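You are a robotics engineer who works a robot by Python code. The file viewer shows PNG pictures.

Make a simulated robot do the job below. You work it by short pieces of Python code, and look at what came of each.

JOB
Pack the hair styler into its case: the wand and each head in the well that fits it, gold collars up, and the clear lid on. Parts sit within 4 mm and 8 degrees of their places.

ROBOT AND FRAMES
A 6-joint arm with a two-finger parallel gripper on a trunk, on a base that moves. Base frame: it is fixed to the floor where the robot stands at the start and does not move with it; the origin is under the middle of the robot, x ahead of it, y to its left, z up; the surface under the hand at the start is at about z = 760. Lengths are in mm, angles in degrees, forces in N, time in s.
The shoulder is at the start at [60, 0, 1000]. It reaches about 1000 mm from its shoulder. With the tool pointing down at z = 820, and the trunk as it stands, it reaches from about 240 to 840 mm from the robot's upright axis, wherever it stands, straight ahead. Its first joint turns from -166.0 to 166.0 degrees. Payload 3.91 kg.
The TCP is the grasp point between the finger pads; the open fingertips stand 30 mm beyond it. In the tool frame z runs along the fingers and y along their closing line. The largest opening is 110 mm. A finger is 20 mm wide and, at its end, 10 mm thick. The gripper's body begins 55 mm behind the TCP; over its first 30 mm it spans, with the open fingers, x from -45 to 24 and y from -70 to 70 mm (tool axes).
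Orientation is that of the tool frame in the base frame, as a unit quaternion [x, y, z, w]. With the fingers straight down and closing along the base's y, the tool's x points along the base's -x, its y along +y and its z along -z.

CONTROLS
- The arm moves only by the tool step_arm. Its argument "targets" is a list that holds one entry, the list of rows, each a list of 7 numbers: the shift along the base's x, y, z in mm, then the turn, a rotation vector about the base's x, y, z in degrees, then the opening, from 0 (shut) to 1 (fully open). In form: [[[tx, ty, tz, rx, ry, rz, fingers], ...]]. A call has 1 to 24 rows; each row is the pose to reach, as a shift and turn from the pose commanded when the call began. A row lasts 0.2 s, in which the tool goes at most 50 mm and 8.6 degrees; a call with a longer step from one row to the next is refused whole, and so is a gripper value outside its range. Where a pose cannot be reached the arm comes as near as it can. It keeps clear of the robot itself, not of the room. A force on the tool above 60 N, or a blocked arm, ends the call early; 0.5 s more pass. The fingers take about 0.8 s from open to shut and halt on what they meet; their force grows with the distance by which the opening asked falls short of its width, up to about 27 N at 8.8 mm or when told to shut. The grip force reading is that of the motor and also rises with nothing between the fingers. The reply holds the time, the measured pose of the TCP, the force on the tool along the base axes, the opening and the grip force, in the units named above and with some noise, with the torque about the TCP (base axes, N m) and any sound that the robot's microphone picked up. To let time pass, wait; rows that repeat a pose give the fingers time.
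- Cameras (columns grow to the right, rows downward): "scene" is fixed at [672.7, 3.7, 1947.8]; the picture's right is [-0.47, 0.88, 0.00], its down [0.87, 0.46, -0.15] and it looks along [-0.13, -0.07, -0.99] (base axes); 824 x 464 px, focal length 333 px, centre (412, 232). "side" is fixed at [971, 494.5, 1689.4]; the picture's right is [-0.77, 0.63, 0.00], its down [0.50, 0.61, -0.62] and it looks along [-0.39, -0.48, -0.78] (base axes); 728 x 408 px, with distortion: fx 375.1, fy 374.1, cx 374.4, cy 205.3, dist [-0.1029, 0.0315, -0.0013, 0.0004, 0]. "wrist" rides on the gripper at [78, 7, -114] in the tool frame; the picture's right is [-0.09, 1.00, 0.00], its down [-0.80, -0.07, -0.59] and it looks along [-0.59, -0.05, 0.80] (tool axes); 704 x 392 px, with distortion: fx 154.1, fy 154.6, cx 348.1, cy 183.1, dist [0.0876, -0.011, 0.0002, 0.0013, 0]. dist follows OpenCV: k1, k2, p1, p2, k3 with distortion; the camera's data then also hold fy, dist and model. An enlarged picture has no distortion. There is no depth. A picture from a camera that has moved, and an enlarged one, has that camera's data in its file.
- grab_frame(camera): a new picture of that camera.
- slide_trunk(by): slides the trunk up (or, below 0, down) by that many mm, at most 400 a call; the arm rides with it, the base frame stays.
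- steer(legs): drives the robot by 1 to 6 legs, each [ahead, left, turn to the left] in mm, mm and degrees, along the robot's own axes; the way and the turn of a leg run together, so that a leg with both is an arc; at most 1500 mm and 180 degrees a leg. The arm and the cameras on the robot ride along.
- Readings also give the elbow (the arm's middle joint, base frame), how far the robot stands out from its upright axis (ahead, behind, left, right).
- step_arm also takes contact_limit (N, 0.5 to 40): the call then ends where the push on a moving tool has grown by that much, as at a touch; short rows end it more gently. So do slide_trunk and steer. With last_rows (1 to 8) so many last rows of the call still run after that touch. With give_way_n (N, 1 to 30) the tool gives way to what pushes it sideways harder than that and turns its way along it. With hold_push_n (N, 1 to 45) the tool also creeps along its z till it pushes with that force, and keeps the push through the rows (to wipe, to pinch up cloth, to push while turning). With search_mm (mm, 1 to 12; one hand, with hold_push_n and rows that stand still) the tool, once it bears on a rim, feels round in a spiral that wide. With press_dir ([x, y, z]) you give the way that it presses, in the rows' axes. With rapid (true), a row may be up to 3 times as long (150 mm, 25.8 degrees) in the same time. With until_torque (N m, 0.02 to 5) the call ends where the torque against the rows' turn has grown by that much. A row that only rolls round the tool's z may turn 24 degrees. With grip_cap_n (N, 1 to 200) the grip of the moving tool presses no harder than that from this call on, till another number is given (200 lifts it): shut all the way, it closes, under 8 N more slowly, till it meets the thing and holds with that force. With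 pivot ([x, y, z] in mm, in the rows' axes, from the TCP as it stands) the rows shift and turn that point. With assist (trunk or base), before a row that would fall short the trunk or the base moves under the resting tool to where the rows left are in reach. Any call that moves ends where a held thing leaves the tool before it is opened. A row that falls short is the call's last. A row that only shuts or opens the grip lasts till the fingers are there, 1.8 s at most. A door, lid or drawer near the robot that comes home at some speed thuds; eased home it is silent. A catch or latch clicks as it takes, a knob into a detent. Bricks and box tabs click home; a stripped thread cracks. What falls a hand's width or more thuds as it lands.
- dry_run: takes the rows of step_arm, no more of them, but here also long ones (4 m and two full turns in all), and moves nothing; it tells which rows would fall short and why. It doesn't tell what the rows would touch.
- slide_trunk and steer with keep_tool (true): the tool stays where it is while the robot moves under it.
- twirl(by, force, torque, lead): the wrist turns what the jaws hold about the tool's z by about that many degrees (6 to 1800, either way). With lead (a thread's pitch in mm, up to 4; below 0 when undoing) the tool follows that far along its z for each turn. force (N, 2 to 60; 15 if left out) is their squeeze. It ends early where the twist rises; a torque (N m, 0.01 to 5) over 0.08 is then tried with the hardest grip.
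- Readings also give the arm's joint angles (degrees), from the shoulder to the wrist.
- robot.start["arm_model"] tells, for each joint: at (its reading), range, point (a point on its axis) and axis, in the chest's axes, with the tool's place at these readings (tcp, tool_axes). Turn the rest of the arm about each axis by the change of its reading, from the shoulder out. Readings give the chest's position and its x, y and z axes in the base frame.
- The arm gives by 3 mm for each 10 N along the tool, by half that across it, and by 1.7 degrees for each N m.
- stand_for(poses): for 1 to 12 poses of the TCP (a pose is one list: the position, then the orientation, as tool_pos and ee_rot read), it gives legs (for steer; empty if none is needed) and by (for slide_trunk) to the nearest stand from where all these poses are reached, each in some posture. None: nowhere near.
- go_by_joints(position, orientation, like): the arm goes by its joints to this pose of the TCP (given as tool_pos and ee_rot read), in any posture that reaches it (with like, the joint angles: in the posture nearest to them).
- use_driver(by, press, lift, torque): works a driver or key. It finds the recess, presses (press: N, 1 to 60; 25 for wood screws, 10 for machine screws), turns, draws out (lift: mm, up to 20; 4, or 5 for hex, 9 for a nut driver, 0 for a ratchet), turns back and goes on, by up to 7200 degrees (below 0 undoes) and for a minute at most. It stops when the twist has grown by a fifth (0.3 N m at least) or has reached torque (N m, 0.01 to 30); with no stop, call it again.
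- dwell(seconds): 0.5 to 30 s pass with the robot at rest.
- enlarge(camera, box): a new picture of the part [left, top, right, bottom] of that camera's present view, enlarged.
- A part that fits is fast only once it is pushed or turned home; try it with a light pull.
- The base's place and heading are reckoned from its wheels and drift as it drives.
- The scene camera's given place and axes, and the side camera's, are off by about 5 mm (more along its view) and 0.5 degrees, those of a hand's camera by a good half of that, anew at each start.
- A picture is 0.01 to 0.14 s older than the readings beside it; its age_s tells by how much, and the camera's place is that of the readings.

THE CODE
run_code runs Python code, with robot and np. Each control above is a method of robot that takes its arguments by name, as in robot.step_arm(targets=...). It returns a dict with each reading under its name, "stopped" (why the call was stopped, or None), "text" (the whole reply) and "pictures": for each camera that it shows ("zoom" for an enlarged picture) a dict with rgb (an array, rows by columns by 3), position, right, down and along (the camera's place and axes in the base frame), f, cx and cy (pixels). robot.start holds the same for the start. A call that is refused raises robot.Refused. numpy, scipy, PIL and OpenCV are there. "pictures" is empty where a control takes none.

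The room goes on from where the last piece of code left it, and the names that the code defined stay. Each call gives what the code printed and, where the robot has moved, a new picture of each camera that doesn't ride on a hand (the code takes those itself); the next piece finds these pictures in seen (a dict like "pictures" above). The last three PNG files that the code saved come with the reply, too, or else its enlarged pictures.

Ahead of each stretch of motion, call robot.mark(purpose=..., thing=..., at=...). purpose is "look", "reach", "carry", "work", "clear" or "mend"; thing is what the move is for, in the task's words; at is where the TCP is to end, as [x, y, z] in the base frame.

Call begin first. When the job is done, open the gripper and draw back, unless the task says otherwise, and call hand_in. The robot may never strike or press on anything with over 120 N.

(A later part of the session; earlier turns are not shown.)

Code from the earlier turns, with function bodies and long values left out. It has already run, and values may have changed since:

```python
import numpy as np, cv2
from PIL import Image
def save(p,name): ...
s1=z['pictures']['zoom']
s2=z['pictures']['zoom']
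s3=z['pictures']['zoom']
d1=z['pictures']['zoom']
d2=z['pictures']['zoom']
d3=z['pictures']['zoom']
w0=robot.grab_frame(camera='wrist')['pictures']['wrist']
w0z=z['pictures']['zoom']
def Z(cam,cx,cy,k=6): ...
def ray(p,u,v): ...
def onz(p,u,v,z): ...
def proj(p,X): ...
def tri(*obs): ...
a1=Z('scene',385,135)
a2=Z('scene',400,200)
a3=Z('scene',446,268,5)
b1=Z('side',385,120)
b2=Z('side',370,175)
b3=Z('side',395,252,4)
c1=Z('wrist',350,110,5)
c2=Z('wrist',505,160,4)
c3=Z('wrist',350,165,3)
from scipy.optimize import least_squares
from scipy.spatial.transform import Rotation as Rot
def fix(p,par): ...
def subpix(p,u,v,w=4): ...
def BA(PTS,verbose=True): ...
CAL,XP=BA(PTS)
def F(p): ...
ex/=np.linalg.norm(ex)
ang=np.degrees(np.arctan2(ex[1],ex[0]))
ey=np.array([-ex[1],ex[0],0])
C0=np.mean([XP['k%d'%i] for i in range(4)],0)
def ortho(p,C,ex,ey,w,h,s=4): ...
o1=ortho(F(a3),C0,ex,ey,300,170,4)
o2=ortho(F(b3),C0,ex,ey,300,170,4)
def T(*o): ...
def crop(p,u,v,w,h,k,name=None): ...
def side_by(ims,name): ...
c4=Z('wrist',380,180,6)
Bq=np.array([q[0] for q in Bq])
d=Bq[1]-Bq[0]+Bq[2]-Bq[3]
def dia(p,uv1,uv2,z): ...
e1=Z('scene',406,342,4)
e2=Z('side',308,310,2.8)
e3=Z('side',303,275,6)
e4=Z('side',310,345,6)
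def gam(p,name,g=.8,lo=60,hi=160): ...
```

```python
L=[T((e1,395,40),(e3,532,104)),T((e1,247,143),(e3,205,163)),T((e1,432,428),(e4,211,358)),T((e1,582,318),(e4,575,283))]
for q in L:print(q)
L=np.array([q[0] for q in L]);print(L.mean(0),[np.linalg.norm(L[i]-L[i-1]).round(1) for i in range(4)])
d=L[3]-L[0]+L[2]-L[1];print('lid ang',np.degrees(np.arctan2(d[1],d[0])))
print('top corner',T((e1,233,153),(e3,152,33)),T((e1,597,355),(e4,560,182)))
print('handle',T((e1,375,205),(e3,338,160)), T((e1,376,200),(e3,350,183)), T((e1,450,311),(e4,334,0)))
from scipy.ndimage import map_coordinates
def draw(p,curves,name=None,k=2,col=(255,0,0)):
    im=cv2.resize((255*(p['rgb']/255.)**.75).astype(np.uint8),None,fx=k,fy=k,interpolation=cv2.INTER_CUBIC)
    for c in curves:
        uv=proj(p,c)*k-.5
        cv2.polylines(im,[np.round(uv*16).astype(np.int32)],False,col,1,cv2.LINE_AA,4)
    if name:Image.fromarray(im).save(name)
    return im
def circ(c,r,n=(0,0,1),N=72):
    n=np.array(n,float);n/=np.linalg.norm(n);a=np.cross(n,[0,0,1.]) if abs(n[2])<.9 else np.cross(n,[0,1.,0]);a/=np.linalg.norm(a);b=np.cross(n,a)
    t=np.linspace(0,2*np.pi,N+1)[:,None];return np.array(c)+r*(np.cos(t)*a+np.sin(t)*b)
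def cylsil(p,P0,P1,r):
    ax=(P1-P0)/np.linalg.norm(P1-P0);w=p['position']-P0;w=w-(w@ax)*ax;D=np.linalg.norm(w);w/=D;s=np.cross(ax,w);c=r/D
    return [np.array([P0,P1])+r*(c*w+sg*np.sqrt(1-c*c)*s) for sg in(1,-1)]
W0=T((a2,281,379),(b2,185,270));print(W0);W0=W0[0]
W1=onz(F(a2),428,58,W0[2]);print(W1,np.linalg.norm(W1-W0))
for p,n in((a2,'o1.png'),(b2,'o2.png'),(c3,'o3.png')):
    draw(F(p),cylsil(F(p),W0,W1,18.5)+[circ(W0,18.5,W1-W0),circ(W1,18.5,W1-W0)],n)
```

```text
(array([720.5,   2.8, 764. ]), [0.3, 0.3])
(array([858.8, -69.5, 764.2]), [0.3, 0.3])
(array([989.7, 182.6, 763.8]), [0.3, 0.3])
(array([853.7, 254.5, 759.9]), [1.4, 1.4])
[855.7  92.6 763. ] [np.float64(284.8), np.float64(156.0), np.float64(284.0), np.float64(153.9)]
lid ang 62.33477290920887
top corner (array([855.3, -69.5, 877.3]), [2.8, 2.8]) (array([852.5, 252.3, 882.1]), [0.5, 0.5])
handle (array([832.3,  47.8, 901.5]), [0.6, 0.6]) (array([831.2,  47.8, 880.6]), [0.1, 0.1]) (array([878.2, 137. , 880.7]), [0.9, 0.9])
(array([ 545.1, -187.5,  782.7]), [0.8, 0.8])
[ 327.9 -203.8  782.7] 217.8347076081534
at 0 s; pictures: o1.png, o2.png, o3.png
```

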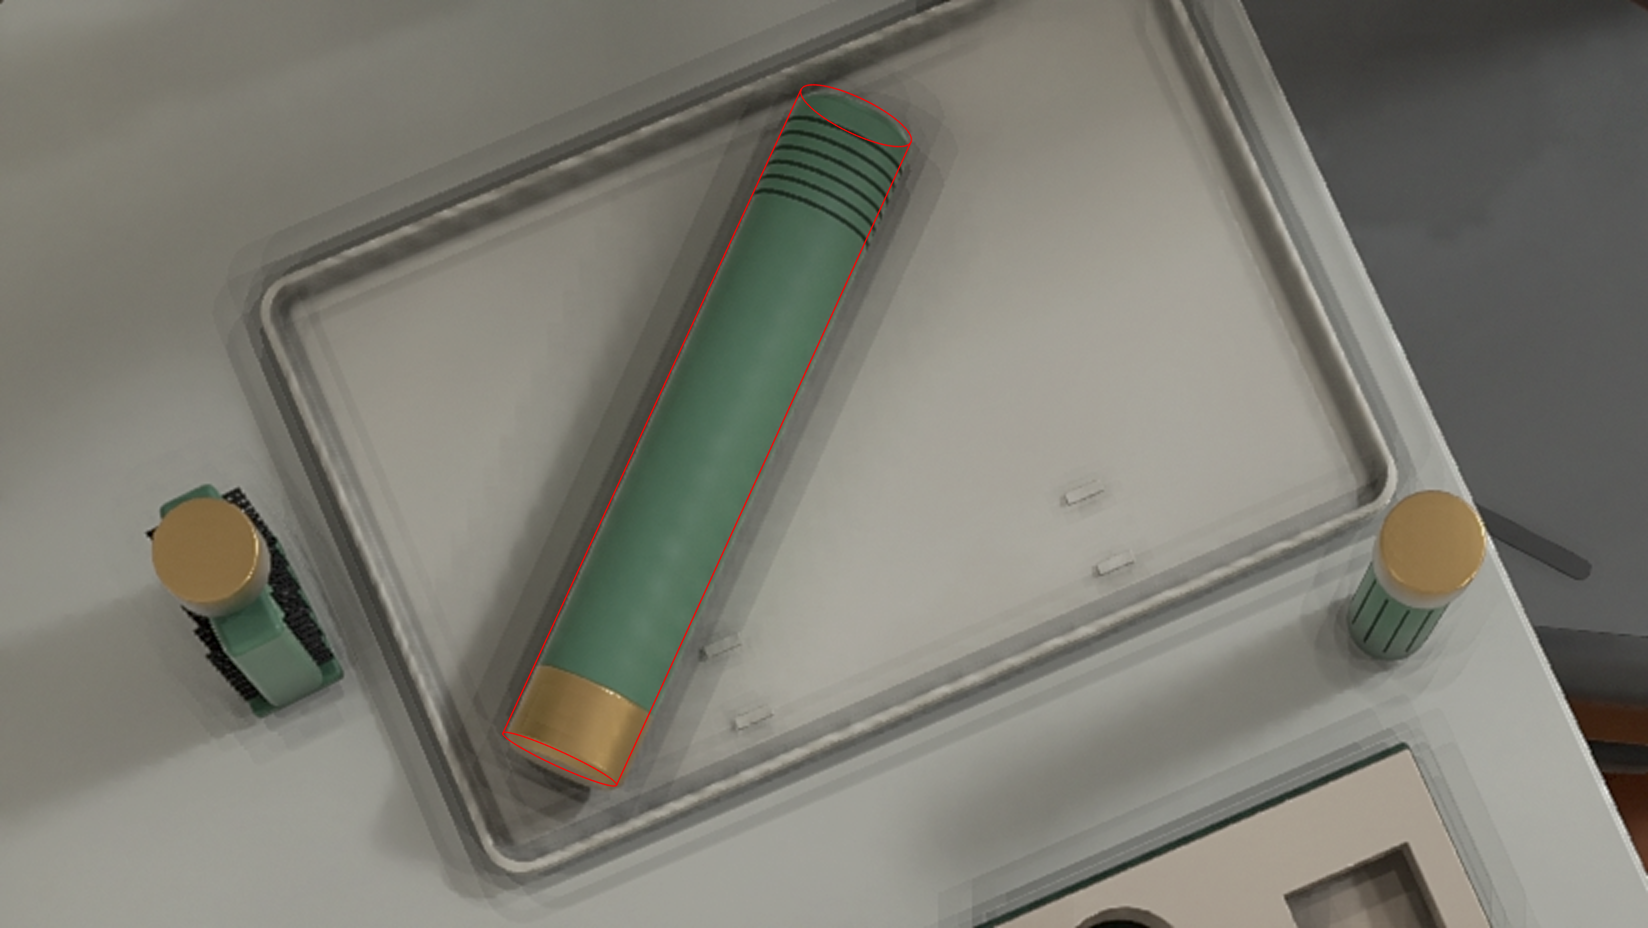

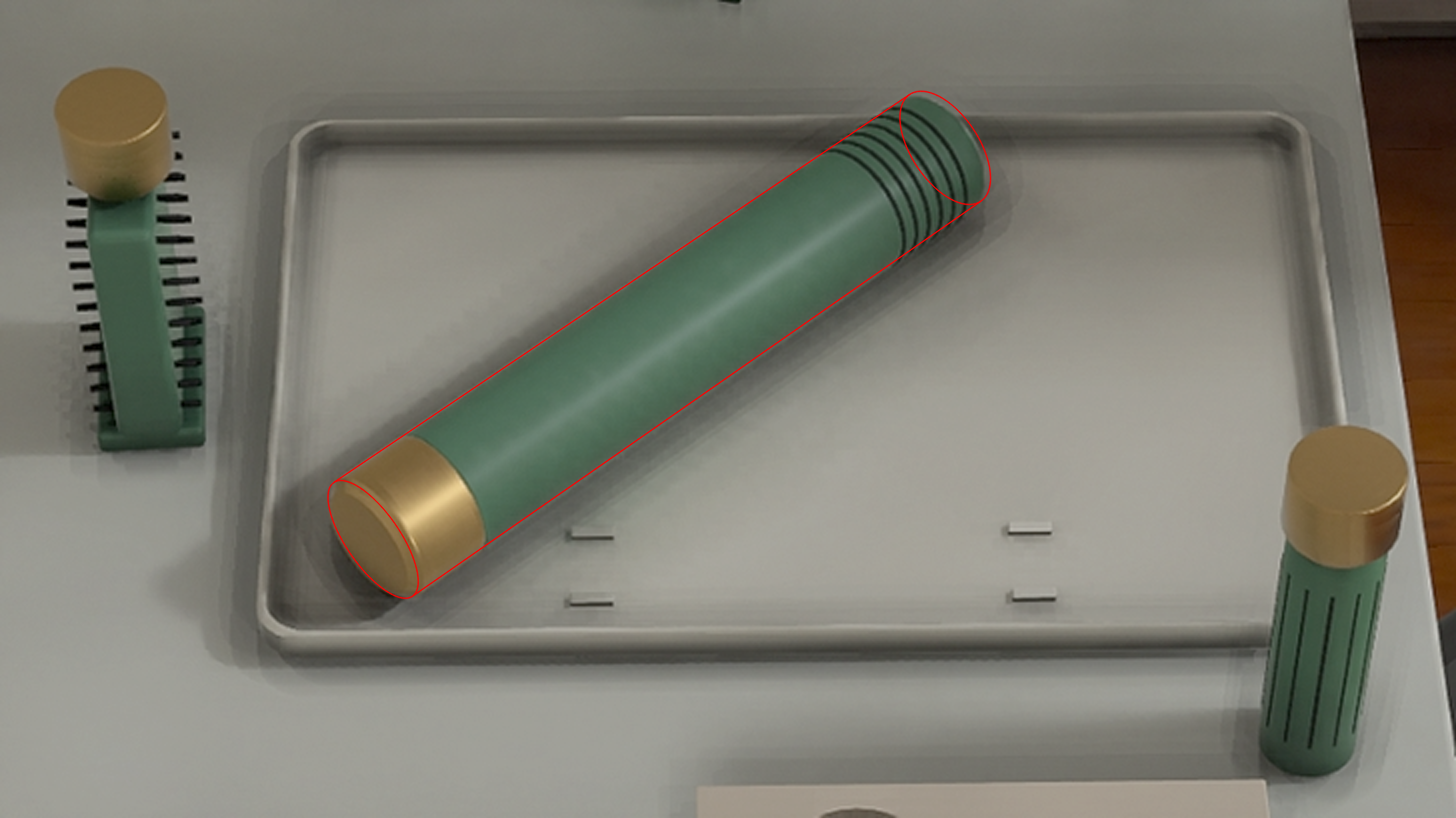

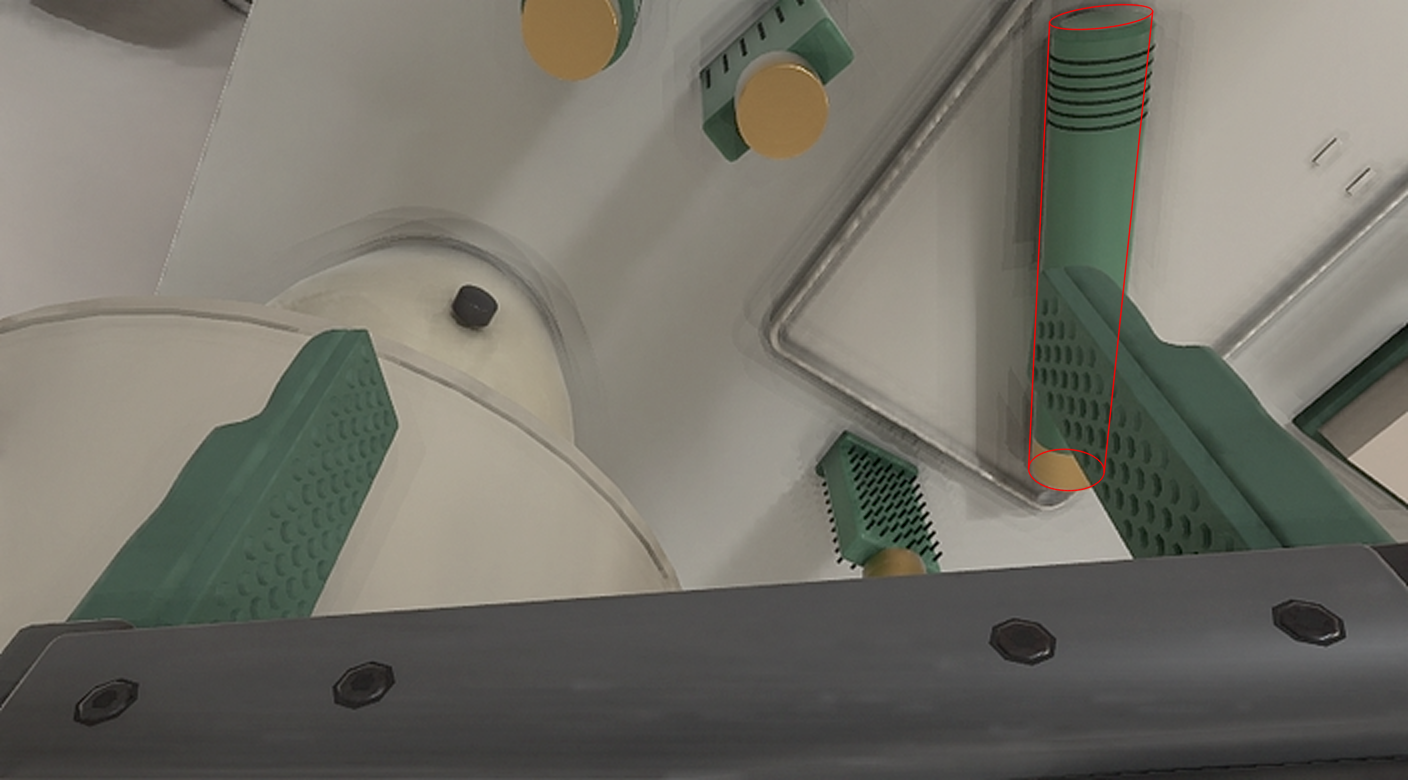

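```python
S0=dict(robot.start['pictures']['scene']);S0['cam']='scene';D0=dict(robot.start['pictures']['side']);D0['cam']='side'
f1=Z('scene',310,110,3);f1['cam']='scene';f2=Z('side',335,68,3);f2['cam']='side'
print('slot floor corner',T((c2,546,278),(a3,553,342)), )
for z in (784,786,788): print(z,[(np.round((onz(F(c2),u,v,z)-C0)@ex,1),np.round((onz(F(c2),u,v,z)-C0)@ey,1)) for u,v in((493,306),(546,278))])
# side wall depth from ortho
cam=F(b3)['position']
for u0,u1,v in((-110.5,-100.2,40),(-127.5,-107.3,-31.8),(-32.8,-15,-31.8),(88,102,-31.8)):
    cu=(cam-C0)@ex;print('depth',(cam[2]-C0[2])*(u1-u0)/(cu-u1))
save(f1,'f1.png');save(f2,'f2.png')
def toolpts(P,pos=robot.start['tool_pos'],q=robot.start['ee_rot']):
    return np.array(pos)+Rot.from_quat(q).apply(np.array(P,float))
cur=[toolpts([[-10,s*55,-30],[-10,s*55,30],[10,s*55,30],[10,s*55,-30]]) for s in(1,-1)]+[toolpts([[10,s*55,30],[10,s*65,30]]) for s in(1,-1)]
draw(F(c3),cur,'o3.png')
```

```text
slot floor corner (array([589.8, 218. , 789.8]), [0.9, 0.9])
784 [(np.float64(115.4), np.float64(25.1)), (np.float64(119.5), np.float64(61.1))]
786 [(np.float64(112.1), np.float64(24.8)), (np.float64(116.2), np.float64(60.7))]
788 [(np.float64(108.8), np.float64(24.5)), (np.float64(112.9), np.float64(60.2))]
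depth 13.812553515535877
depth 26.80080224192811
depth 27.40254463831038
depth 27.049283917061143
at 0 s; pictures: f1.png, f2.png, o3.png
```

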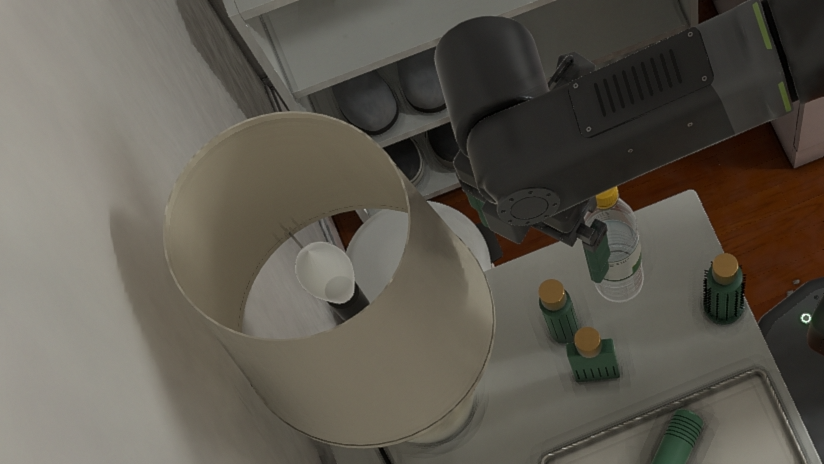

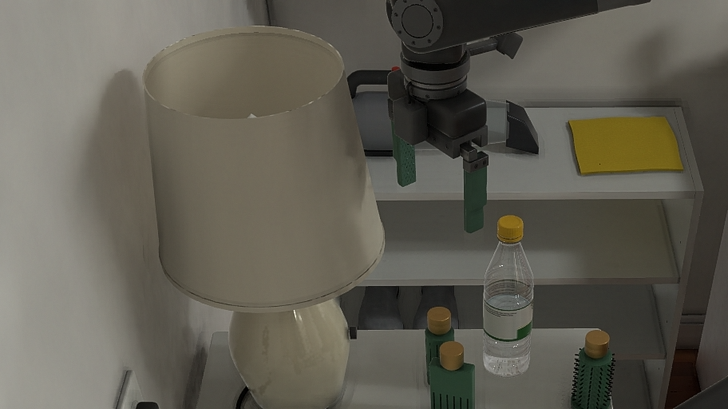

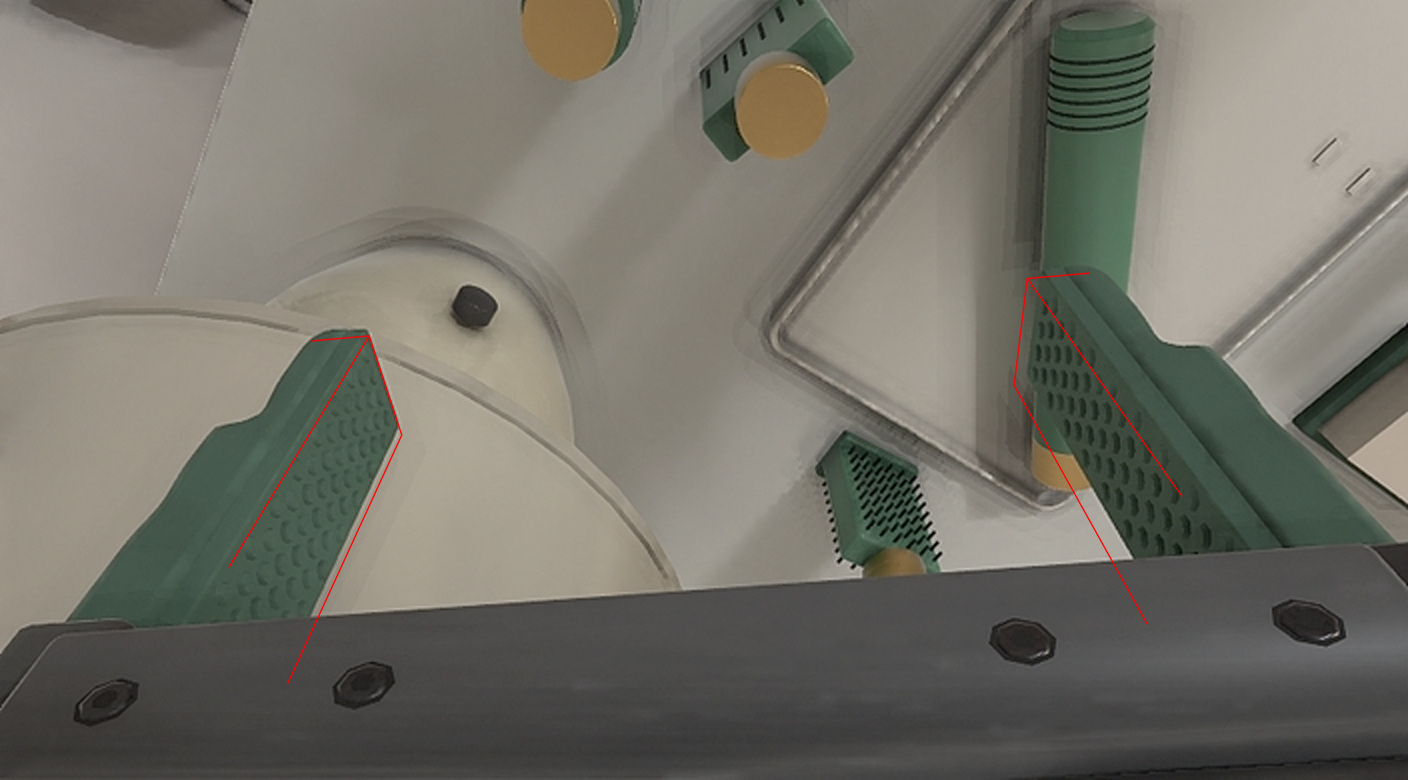

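```python
def fitcirc(obs,x0):
    def res(x):
        return [np.linalg.norm(onz(F(p),u,v,x[2])[:2]-x[:2])-x[3] for p,pts in obs for u,v in pts]
    s=least_squares(res,x0);return s.x,np.abs(s.fun).max()
print('shade top',fitcirc([(f1,[(290,112),(164,235),(280,340),(410,220),(200,150),(380,145)]),(f2,[(245,27),(144,80),(245,119),(345,65)])],[500,-480,1150,100]))
print('shade bottom',fitcirc([(f1,[(495,315),(365,447),(460,403),(465,243),(270,405)]),(f2,[(159,255),(270,311),(384,240),(345,292),(195,295)])],[500,-480,950,130]))
print('bottle cap',T((f1,606,190),(f2,510,222)),'base',T((f1,620,278),(f2,506,362)))
g1=Z('wrist',285,175,6);g2=Z('wrist',420,170,6);g1['cam']=g2['cam']='wrist'
g3=Z('side',360,50,6);g3['cam']='side'
side_by([crop(g1,352,196,130,190,3),crop(g2,352,196,130,190,3)],'g1.png')
side_by([crop(g3,364,204,150,200,3),crop(a1,320,120,80,110,4)],'g3.png')
```

```text
shade top (array([ 456.4, -504.1, 1180.5,  101.1]), np.float64(1.7502765985831559))
shade bottom (array([ 455.9, -505.1,  981.7,  129.8]), np.float64(3.609823330536045))
bottle cap (array([ 212.7, -362.9,  981.3]), [1.2, 1.2]) base (array([ 206.2, -371.5,  763.4]), [1.3, 1.3])
at 0 s; pictures: g1.png, g3.png
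```

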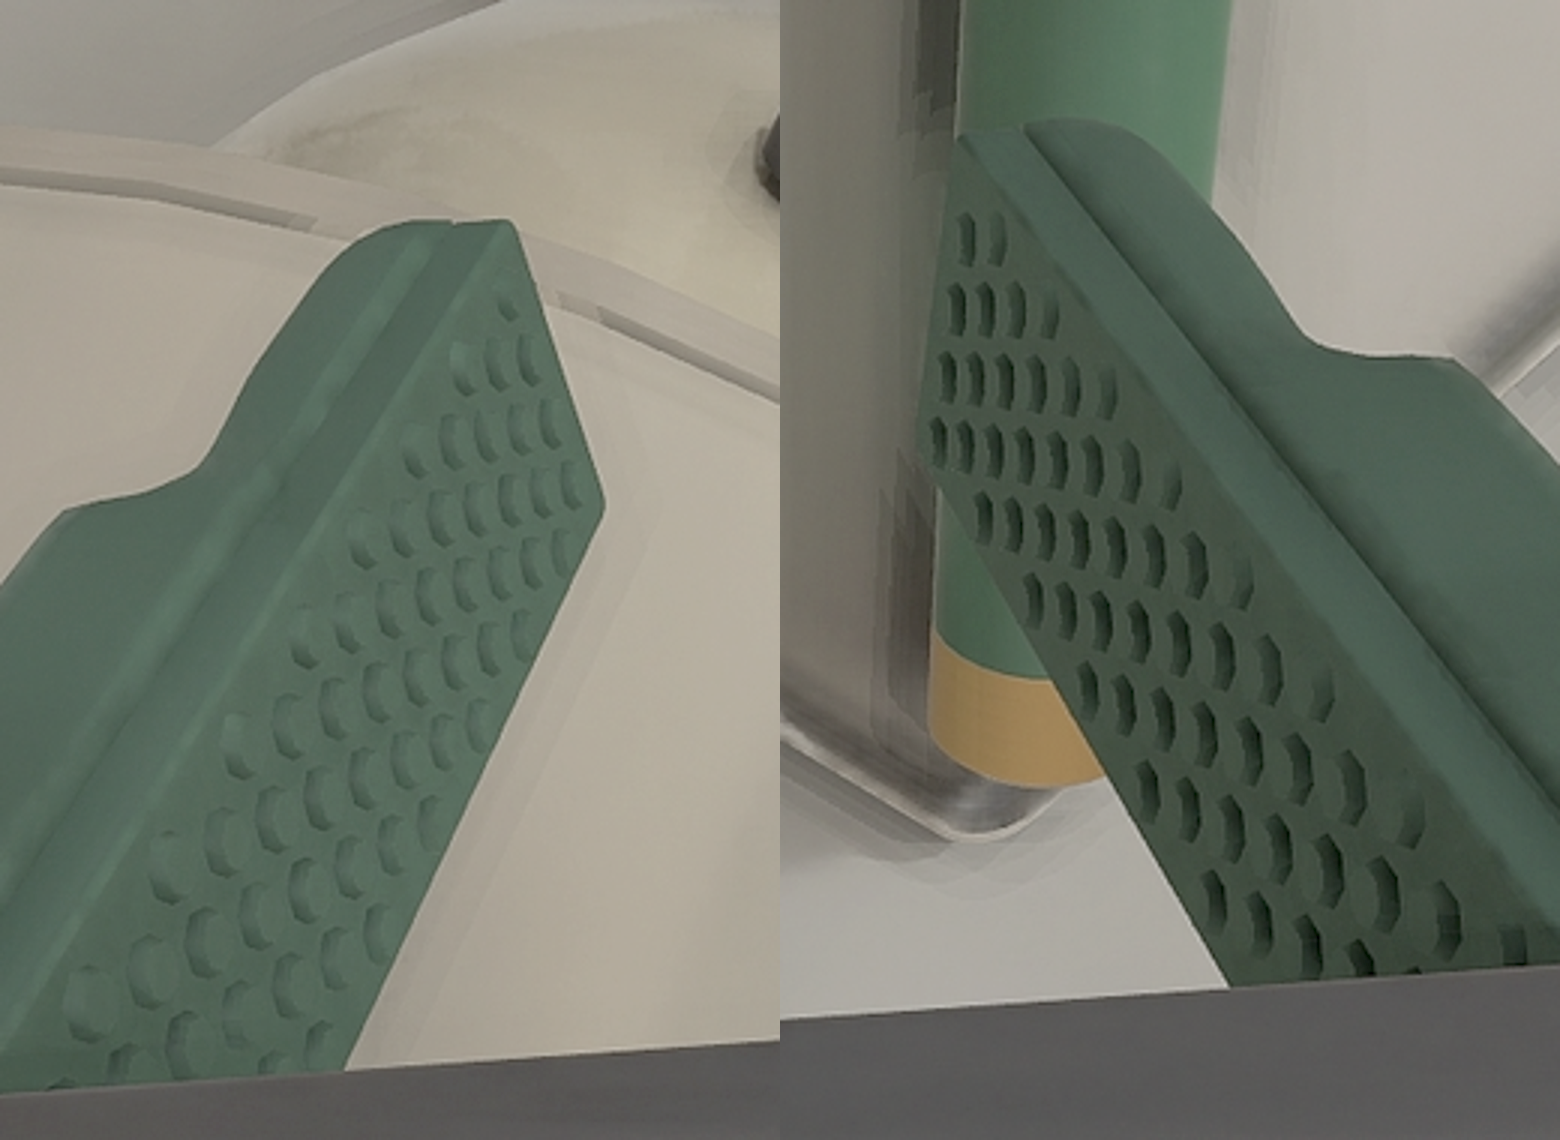

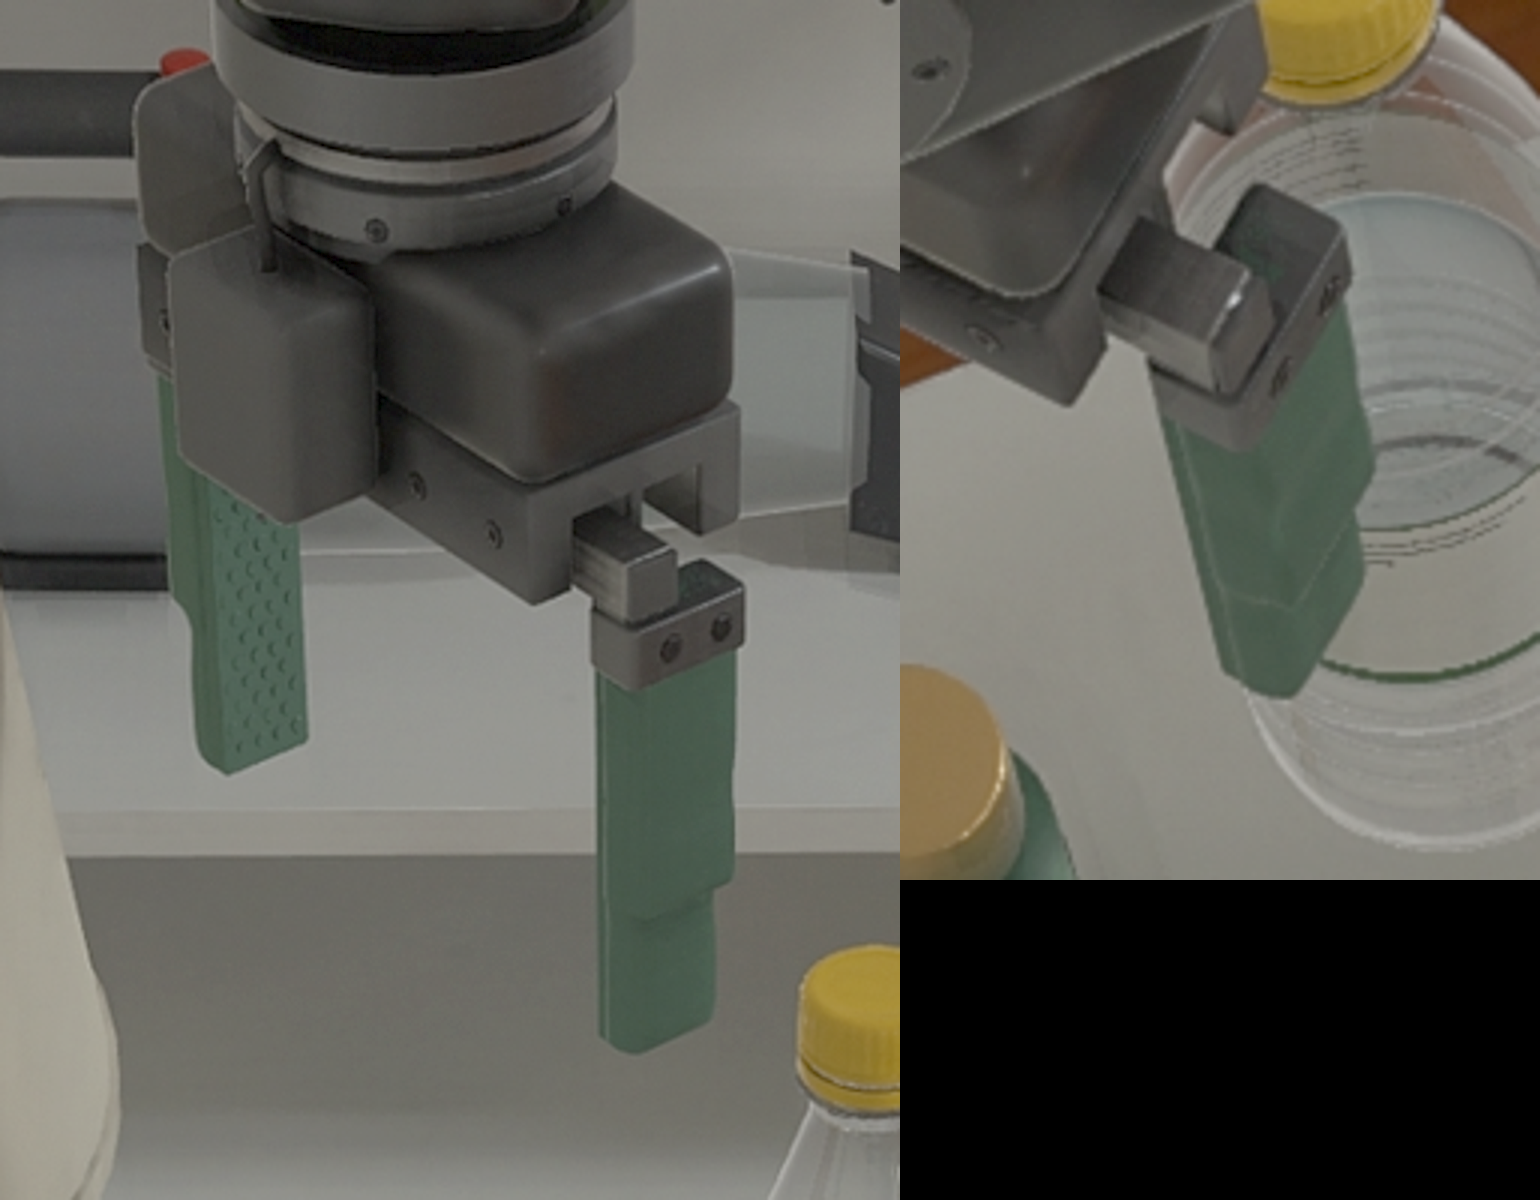

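```python
R0=Rot.from_quat([0,1,0,0])
def RZ(psi):return Rot.from_euler('z',psi,degrees=True)*R0
def quat(psi):return RZ(psi).as_quat().tolist()
# nominal hand camera mount
Mw=np.c_[w0['right'],w0['down'],w0['along']]
Rt=Rot.from_quat(robot.start['ee_rot'])
np.set_printoptions(precision=4)
print(Rt.inv().as_matrix()@Mw, Rt.inv().apply(w0['position']-np.array(robot.start['tool_pos'])))
print(R0.inv().as_matrix()@Mw)
np.set_printoptions(precision=1)
cur=np.array(robot.start['tool_pos'])
def dr(*poses):
    rows=[list(np.array(p[:3])-cur)+[0,0,p[3],.5] for p in poses]
    print(robot.dry_run(targets=[[list(map(float,r)) for r in rows]])['text'])
dr((436,-196,910,4.3),(436,-196,808,4.3),(436,-196,930,4.3),(536,120,900,51.5),(536,120,830,51.5),(549,-288,882,-35),(549,-288,1000,-35),(657,157,940,51.5),(657,157,890,51.5),(386,11,882,0),(175,-238,1000,0),(175,-238,882,0),(298,-399,882,-60))
dr((700,92,1000,62),(855,92,1000,62),(855,92,915,62),(855,92,1050,62))
print(robot.stand_for(poses=[[855,92,915]+quat(62),[855,92,1050]+quat(62),[568,95,925]+quat(51),[568,95,1060]+quat(51)])['text'])
```

```text
[[-0.0867 -0.802  -0.591 ]
 [ 0.9963 -0.0697 -0.0515]
 [ 0.0002 -0.5931  0.8051]] [  78.5133    6.6746 -115.7867]
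[[-0.0887 -0.8019 -0.5909]
 [ 0.9961 -0.0725 -0.0511]
 [-0.0018 -0.593   0.8052]]
every row is in reach
would fall short: row 2, 3, 4 (row 2: joint 3 at its end (1 is at the shoulder); short by 36.0 mm and 0.0 degrees; no clear posture reaches the last pose from here; it does with the base 200.0 mm ahead and 0.0 to the left; it does with the tool turned by [9.0, -29.0, 0.0] degrees about the base axes; with assist the robot looks for a place from which the rows are in reach)
legs: [[225.0, 225.0, 0.0]]
by: 100.0
at 0 s; pictures: scene, side
```

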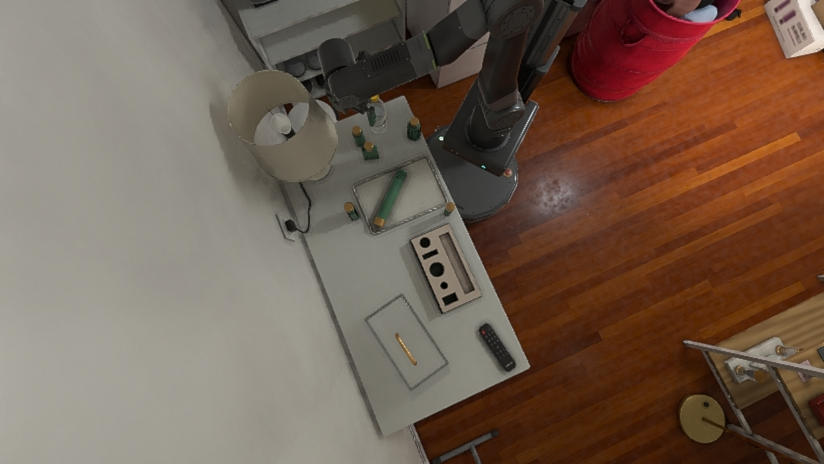

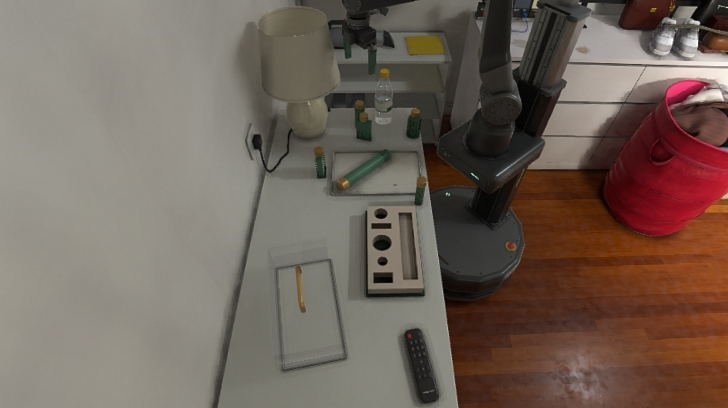

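```python
from scipy.interpolate import make_interp_spline
CMD=dict(p=np.array([323.6,-363.3,1075.0]),R=RZ(0),g=1.0)
LOG=[]
def path(wps,vmax=42,wmax=7.5,blend=35,n=None,gspan=(0,1),nmin=2):
    """wps: list of (pos,Rot or yaw,opening mm or None); corners rounded; smooth speed profile"""
    P=[CMD['p']];RV=[np.zeros(3)];G=[CMD['g']]
    for w in wps:
        P.append(np.array(w[0],float))
        R=w[1] if isinstance(w[1],Rot) else RZ(w[1])
        RV.append(np.degrees((R*CMD['R'].inv()).as_rotvec()))
        G.append(G[-1] if len(w)<3 or w[2] is None else w[2]/110.)
    Y=np.c_[np.array(P)-P[0],np.array(RV),G]
    ln=lambda D:np.maximum(np.linalg.norm(D[:,:3],axis=1),np.linalg.norm(D[:,3:6],axis=1)*vmax/wmax)
    sl=np.maximum(ln(np.diff(Y,axis=0)),1e-3);pts=[Y[0]]
    for i in range(1,len(Y)-1):
        b=blend[i-1] if hasattr(blend,'__len__') else blend
        a=Y[i]+(Y[i-1]-Y[i])*min(b/sl[i-1],.5 if i>1 else .9);c=Y[i]+(Y[i+1]-Y[i])*min(b/sl[i],.5 if i<len(Y)-2 else .9)
        for t in np.linspace(0,1,15):pts.append((1-t)**2*a+2*t*(1-t)*Y[i]+t*t*c)
    pts.append(Y[-1]);pts=np.array(pts);s=np.r_[0,np.cumsum(np.maximum(ln(np.diff(pts,axis=0)),1e-6))]
    for N in range(n or nmin,60):
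        k=np.arange(N)+.5;v=np.minimum(1,np.minimum(k/2.2,(N-k)/3.0));v*=s[-1]/v.sum()
        if v.max()<=vmax:break
    ss=np.cumsum(v);return np.array([np.interp(ss,s,pts[:,j]) for j in range(7)]).T
def send(rows,**kw):
    rows=np.array(rows,float);base=np.zeros(7);p0=CMD['p'].copy();Rb=CMD['R']
    nch=int(np.ceil(len(rows)/24));r=None
    for ch in np.array_split(rows,nch):
        rel=ch.copy();rel[:,:3]-=base[:3]
        rel[:,3:6]=np.degrees((Rot.from_rotvec(np.radians(ch[:,3:6]))*Rot.from_rotvec(np.radians(base[3:6])).inv()).as_rotvec())
        rel[:,6]=np.clip(rel[:,6],0,1)
        r=robot.step_arm(targets=[rel.round(4).tolist()],**kw);base=ch[-1]
        CMD['p']=p0+base[:3];CMD['R']=Rot.from_rotvec(np.radians(base[3:6]))*Rb;CMD['g']=float(base[6])
        if r['stopped']:
            print('STOPPED',r['stopped']);CMD['p']=np.array(r['tool_pos'],float);break
    LOG.append((CMD['p'].copy(),CMD['R'],r));globals()['last']=r
    return r
def rep(r):
    e=np.degrees((Rot.from_quat(r['ee_rot'])*CMD['R'].inv()).as_rotvec())
    print('t',r['time_s'],'pos',r['tool_pos'],'cmd',CMD['p'],'rot err',np.round(e,2).tolist(),'F',r['wrist_force'],'T',r['ft_torque'],'gap',r['finger_gap'],'grip',r['gripper_force'],'stopped',r['stopped'])
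WC=(W0+W1)/2;wang=np.degrees(np.arctan2(*(W0-W1)[1::-1]));print(WC,wang)
robot.mark(purpose='reach',thing='wand',at=[float(WC[0]),float(WC[1]),808.])
rows=path([((WC[0],WC[1],945),wang,62),((WC[0],WC[1],905),wang,62)]);print(rows)
r=send(rows);rep(r);print(r['text'])
w1=robot.grab_frame(camera='wrist')['pictures']['wrist'];save(w1,'w1.png');print(w1['position'],w1['right'].tolist(),w1['along'].tolist())
```

```text
[ 436.5 -195.6  782.7] 4.305838291413934
[[   4.     5.9   -4.6    0.     0.     0.2    1. ]
 [  15.8   23.5  -18.2    0.     0.     0.6    0.9]
 [  33.3   49.4  -38.3    0.     0.     1.3    0.9]
 [  50.7   75.2  -58.3    0.     0.     1.9    0.8]
 [  68.1  101.1  -78.4    0.     0.     2.6    0.7]
 [  85.5  127.   -98.4    0.     0.     3.3    0.7]
 [ 102.5  152.2 -119.5    0.     0.     3.9    0.6]
 [ 111.5  165.5 -145.5    0.     0.     4.2    0.6]
 [ 112.9  167.6 -163.8    0.     0.     4.3    0.6]
 [ 112.9  167.7 -170.     0.     0.     4.3    0.6]]
t 3.0 pos [435.2, -194.6, 905.1] cmd [ 436.5 -195.6  905. ] rot err [0.11, 0.12, -0.18] F [-0.5, -0.7, -0.4] T [-0.02, 0.0, 0.02] gap 61.9 grip 0.1 stopped None
time_s: 3.0
tool_pos: [435.2, -194.6, 905.1]
ee_rot: [-0.036, 0.999, 0.001, -0.001]
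wrist_force: [-0.5, -0.7, -0.4]
ft_torque: [-0.02, 0.0, 0.02]
finger_gap: 61.9
gripper_force: 0.1
joint angles: [18.6, 32.2, 0.0, 100.3, 0.1, 47.7, -22.8]
elbow: [238.0, -60.8, 1388.4]
joints allow a turn about the tool's z of: [190.0, -150.0]
trunk travel left (down, up): [-415.0, 125.0]
robot x, y, heading: [0.6, -0.1, -0.1]
stands out: [513.0, 280.0, 280.0, 280.0]
chest position: [1.4, -0.5, 1000.4]
chest axes: [[1.0, 0.0, -0.0008], [0.0, 1.0, 0.0005], [0.0008, -0.0005, 1.0]]
[ 357.4 -193.5 1019.9] [0.0164, 0.9999, 0.0042] [0.5911, -0.0064, -0.8066]
at 3 s; pictures: scene, side, w1.png
```

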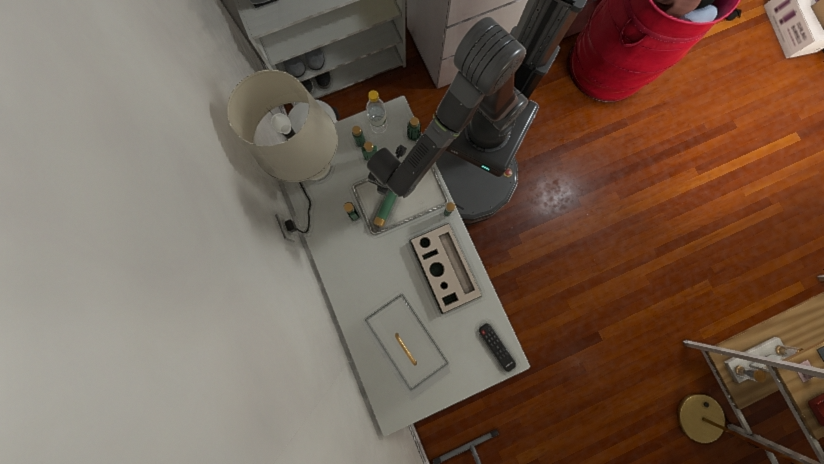

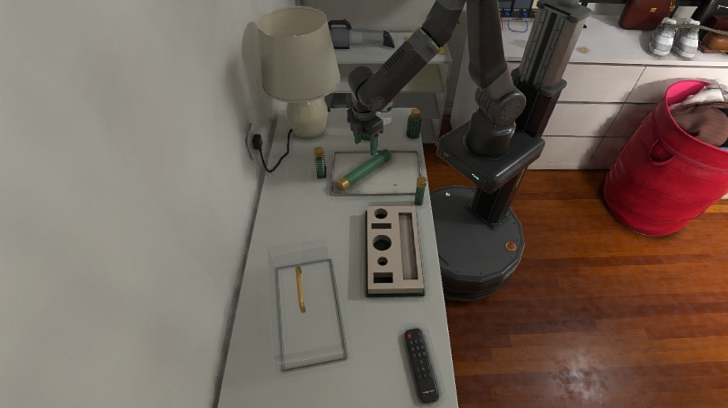

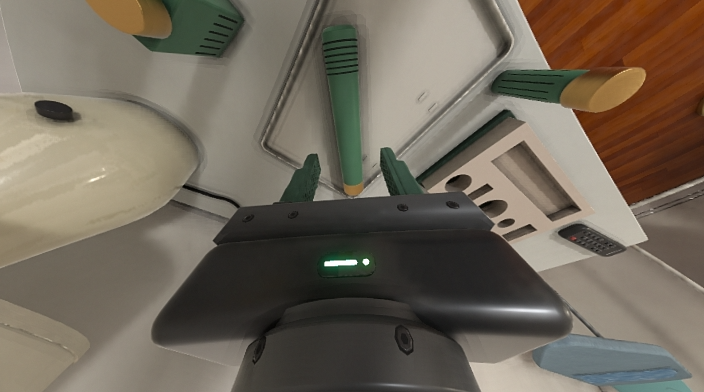

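```python
POSE=[0]
def ZZ(cam,cx,cy,k=6):
    p=Z(cam,cx,cy,k);p['cam']=cam;p['pose']=POSE[0];return p
for p in (s1,s2,s3,a1,a2,a3,d1,d2,d3,b1,b2,b3,c1,c2,c3,c4,w0z,g1,g2,g3,e1,e2,e3,e4,f1,f2):p['pose']=0
POSE[0]=1
w0['cam']='wrist';w0['pose']=0;w1['cam']='wrist';w1['pose']=1
h1=ZZ('wrist',350,110,2);h2=ZZ('wrist',515,172,3);h3=ZZ('wrist',350,175,6);h4=ZZ('wrist',420,100,6);h5=ZZ('wrist',345,50,6)
h6=ZZ('side',368,140,6);h7=ZZ('scene',390,180,6)
side_by([crop(h3,352,196,352,196,2)],'h3.png')
side_by([crop(h2,352,196,352,196,2)],'h2.png')
side_by([crop(h6,364,204,180,200,3)],'h6.png')
```

```text
at 3 s; pictures: h3.png, h2.png, h6.png
```

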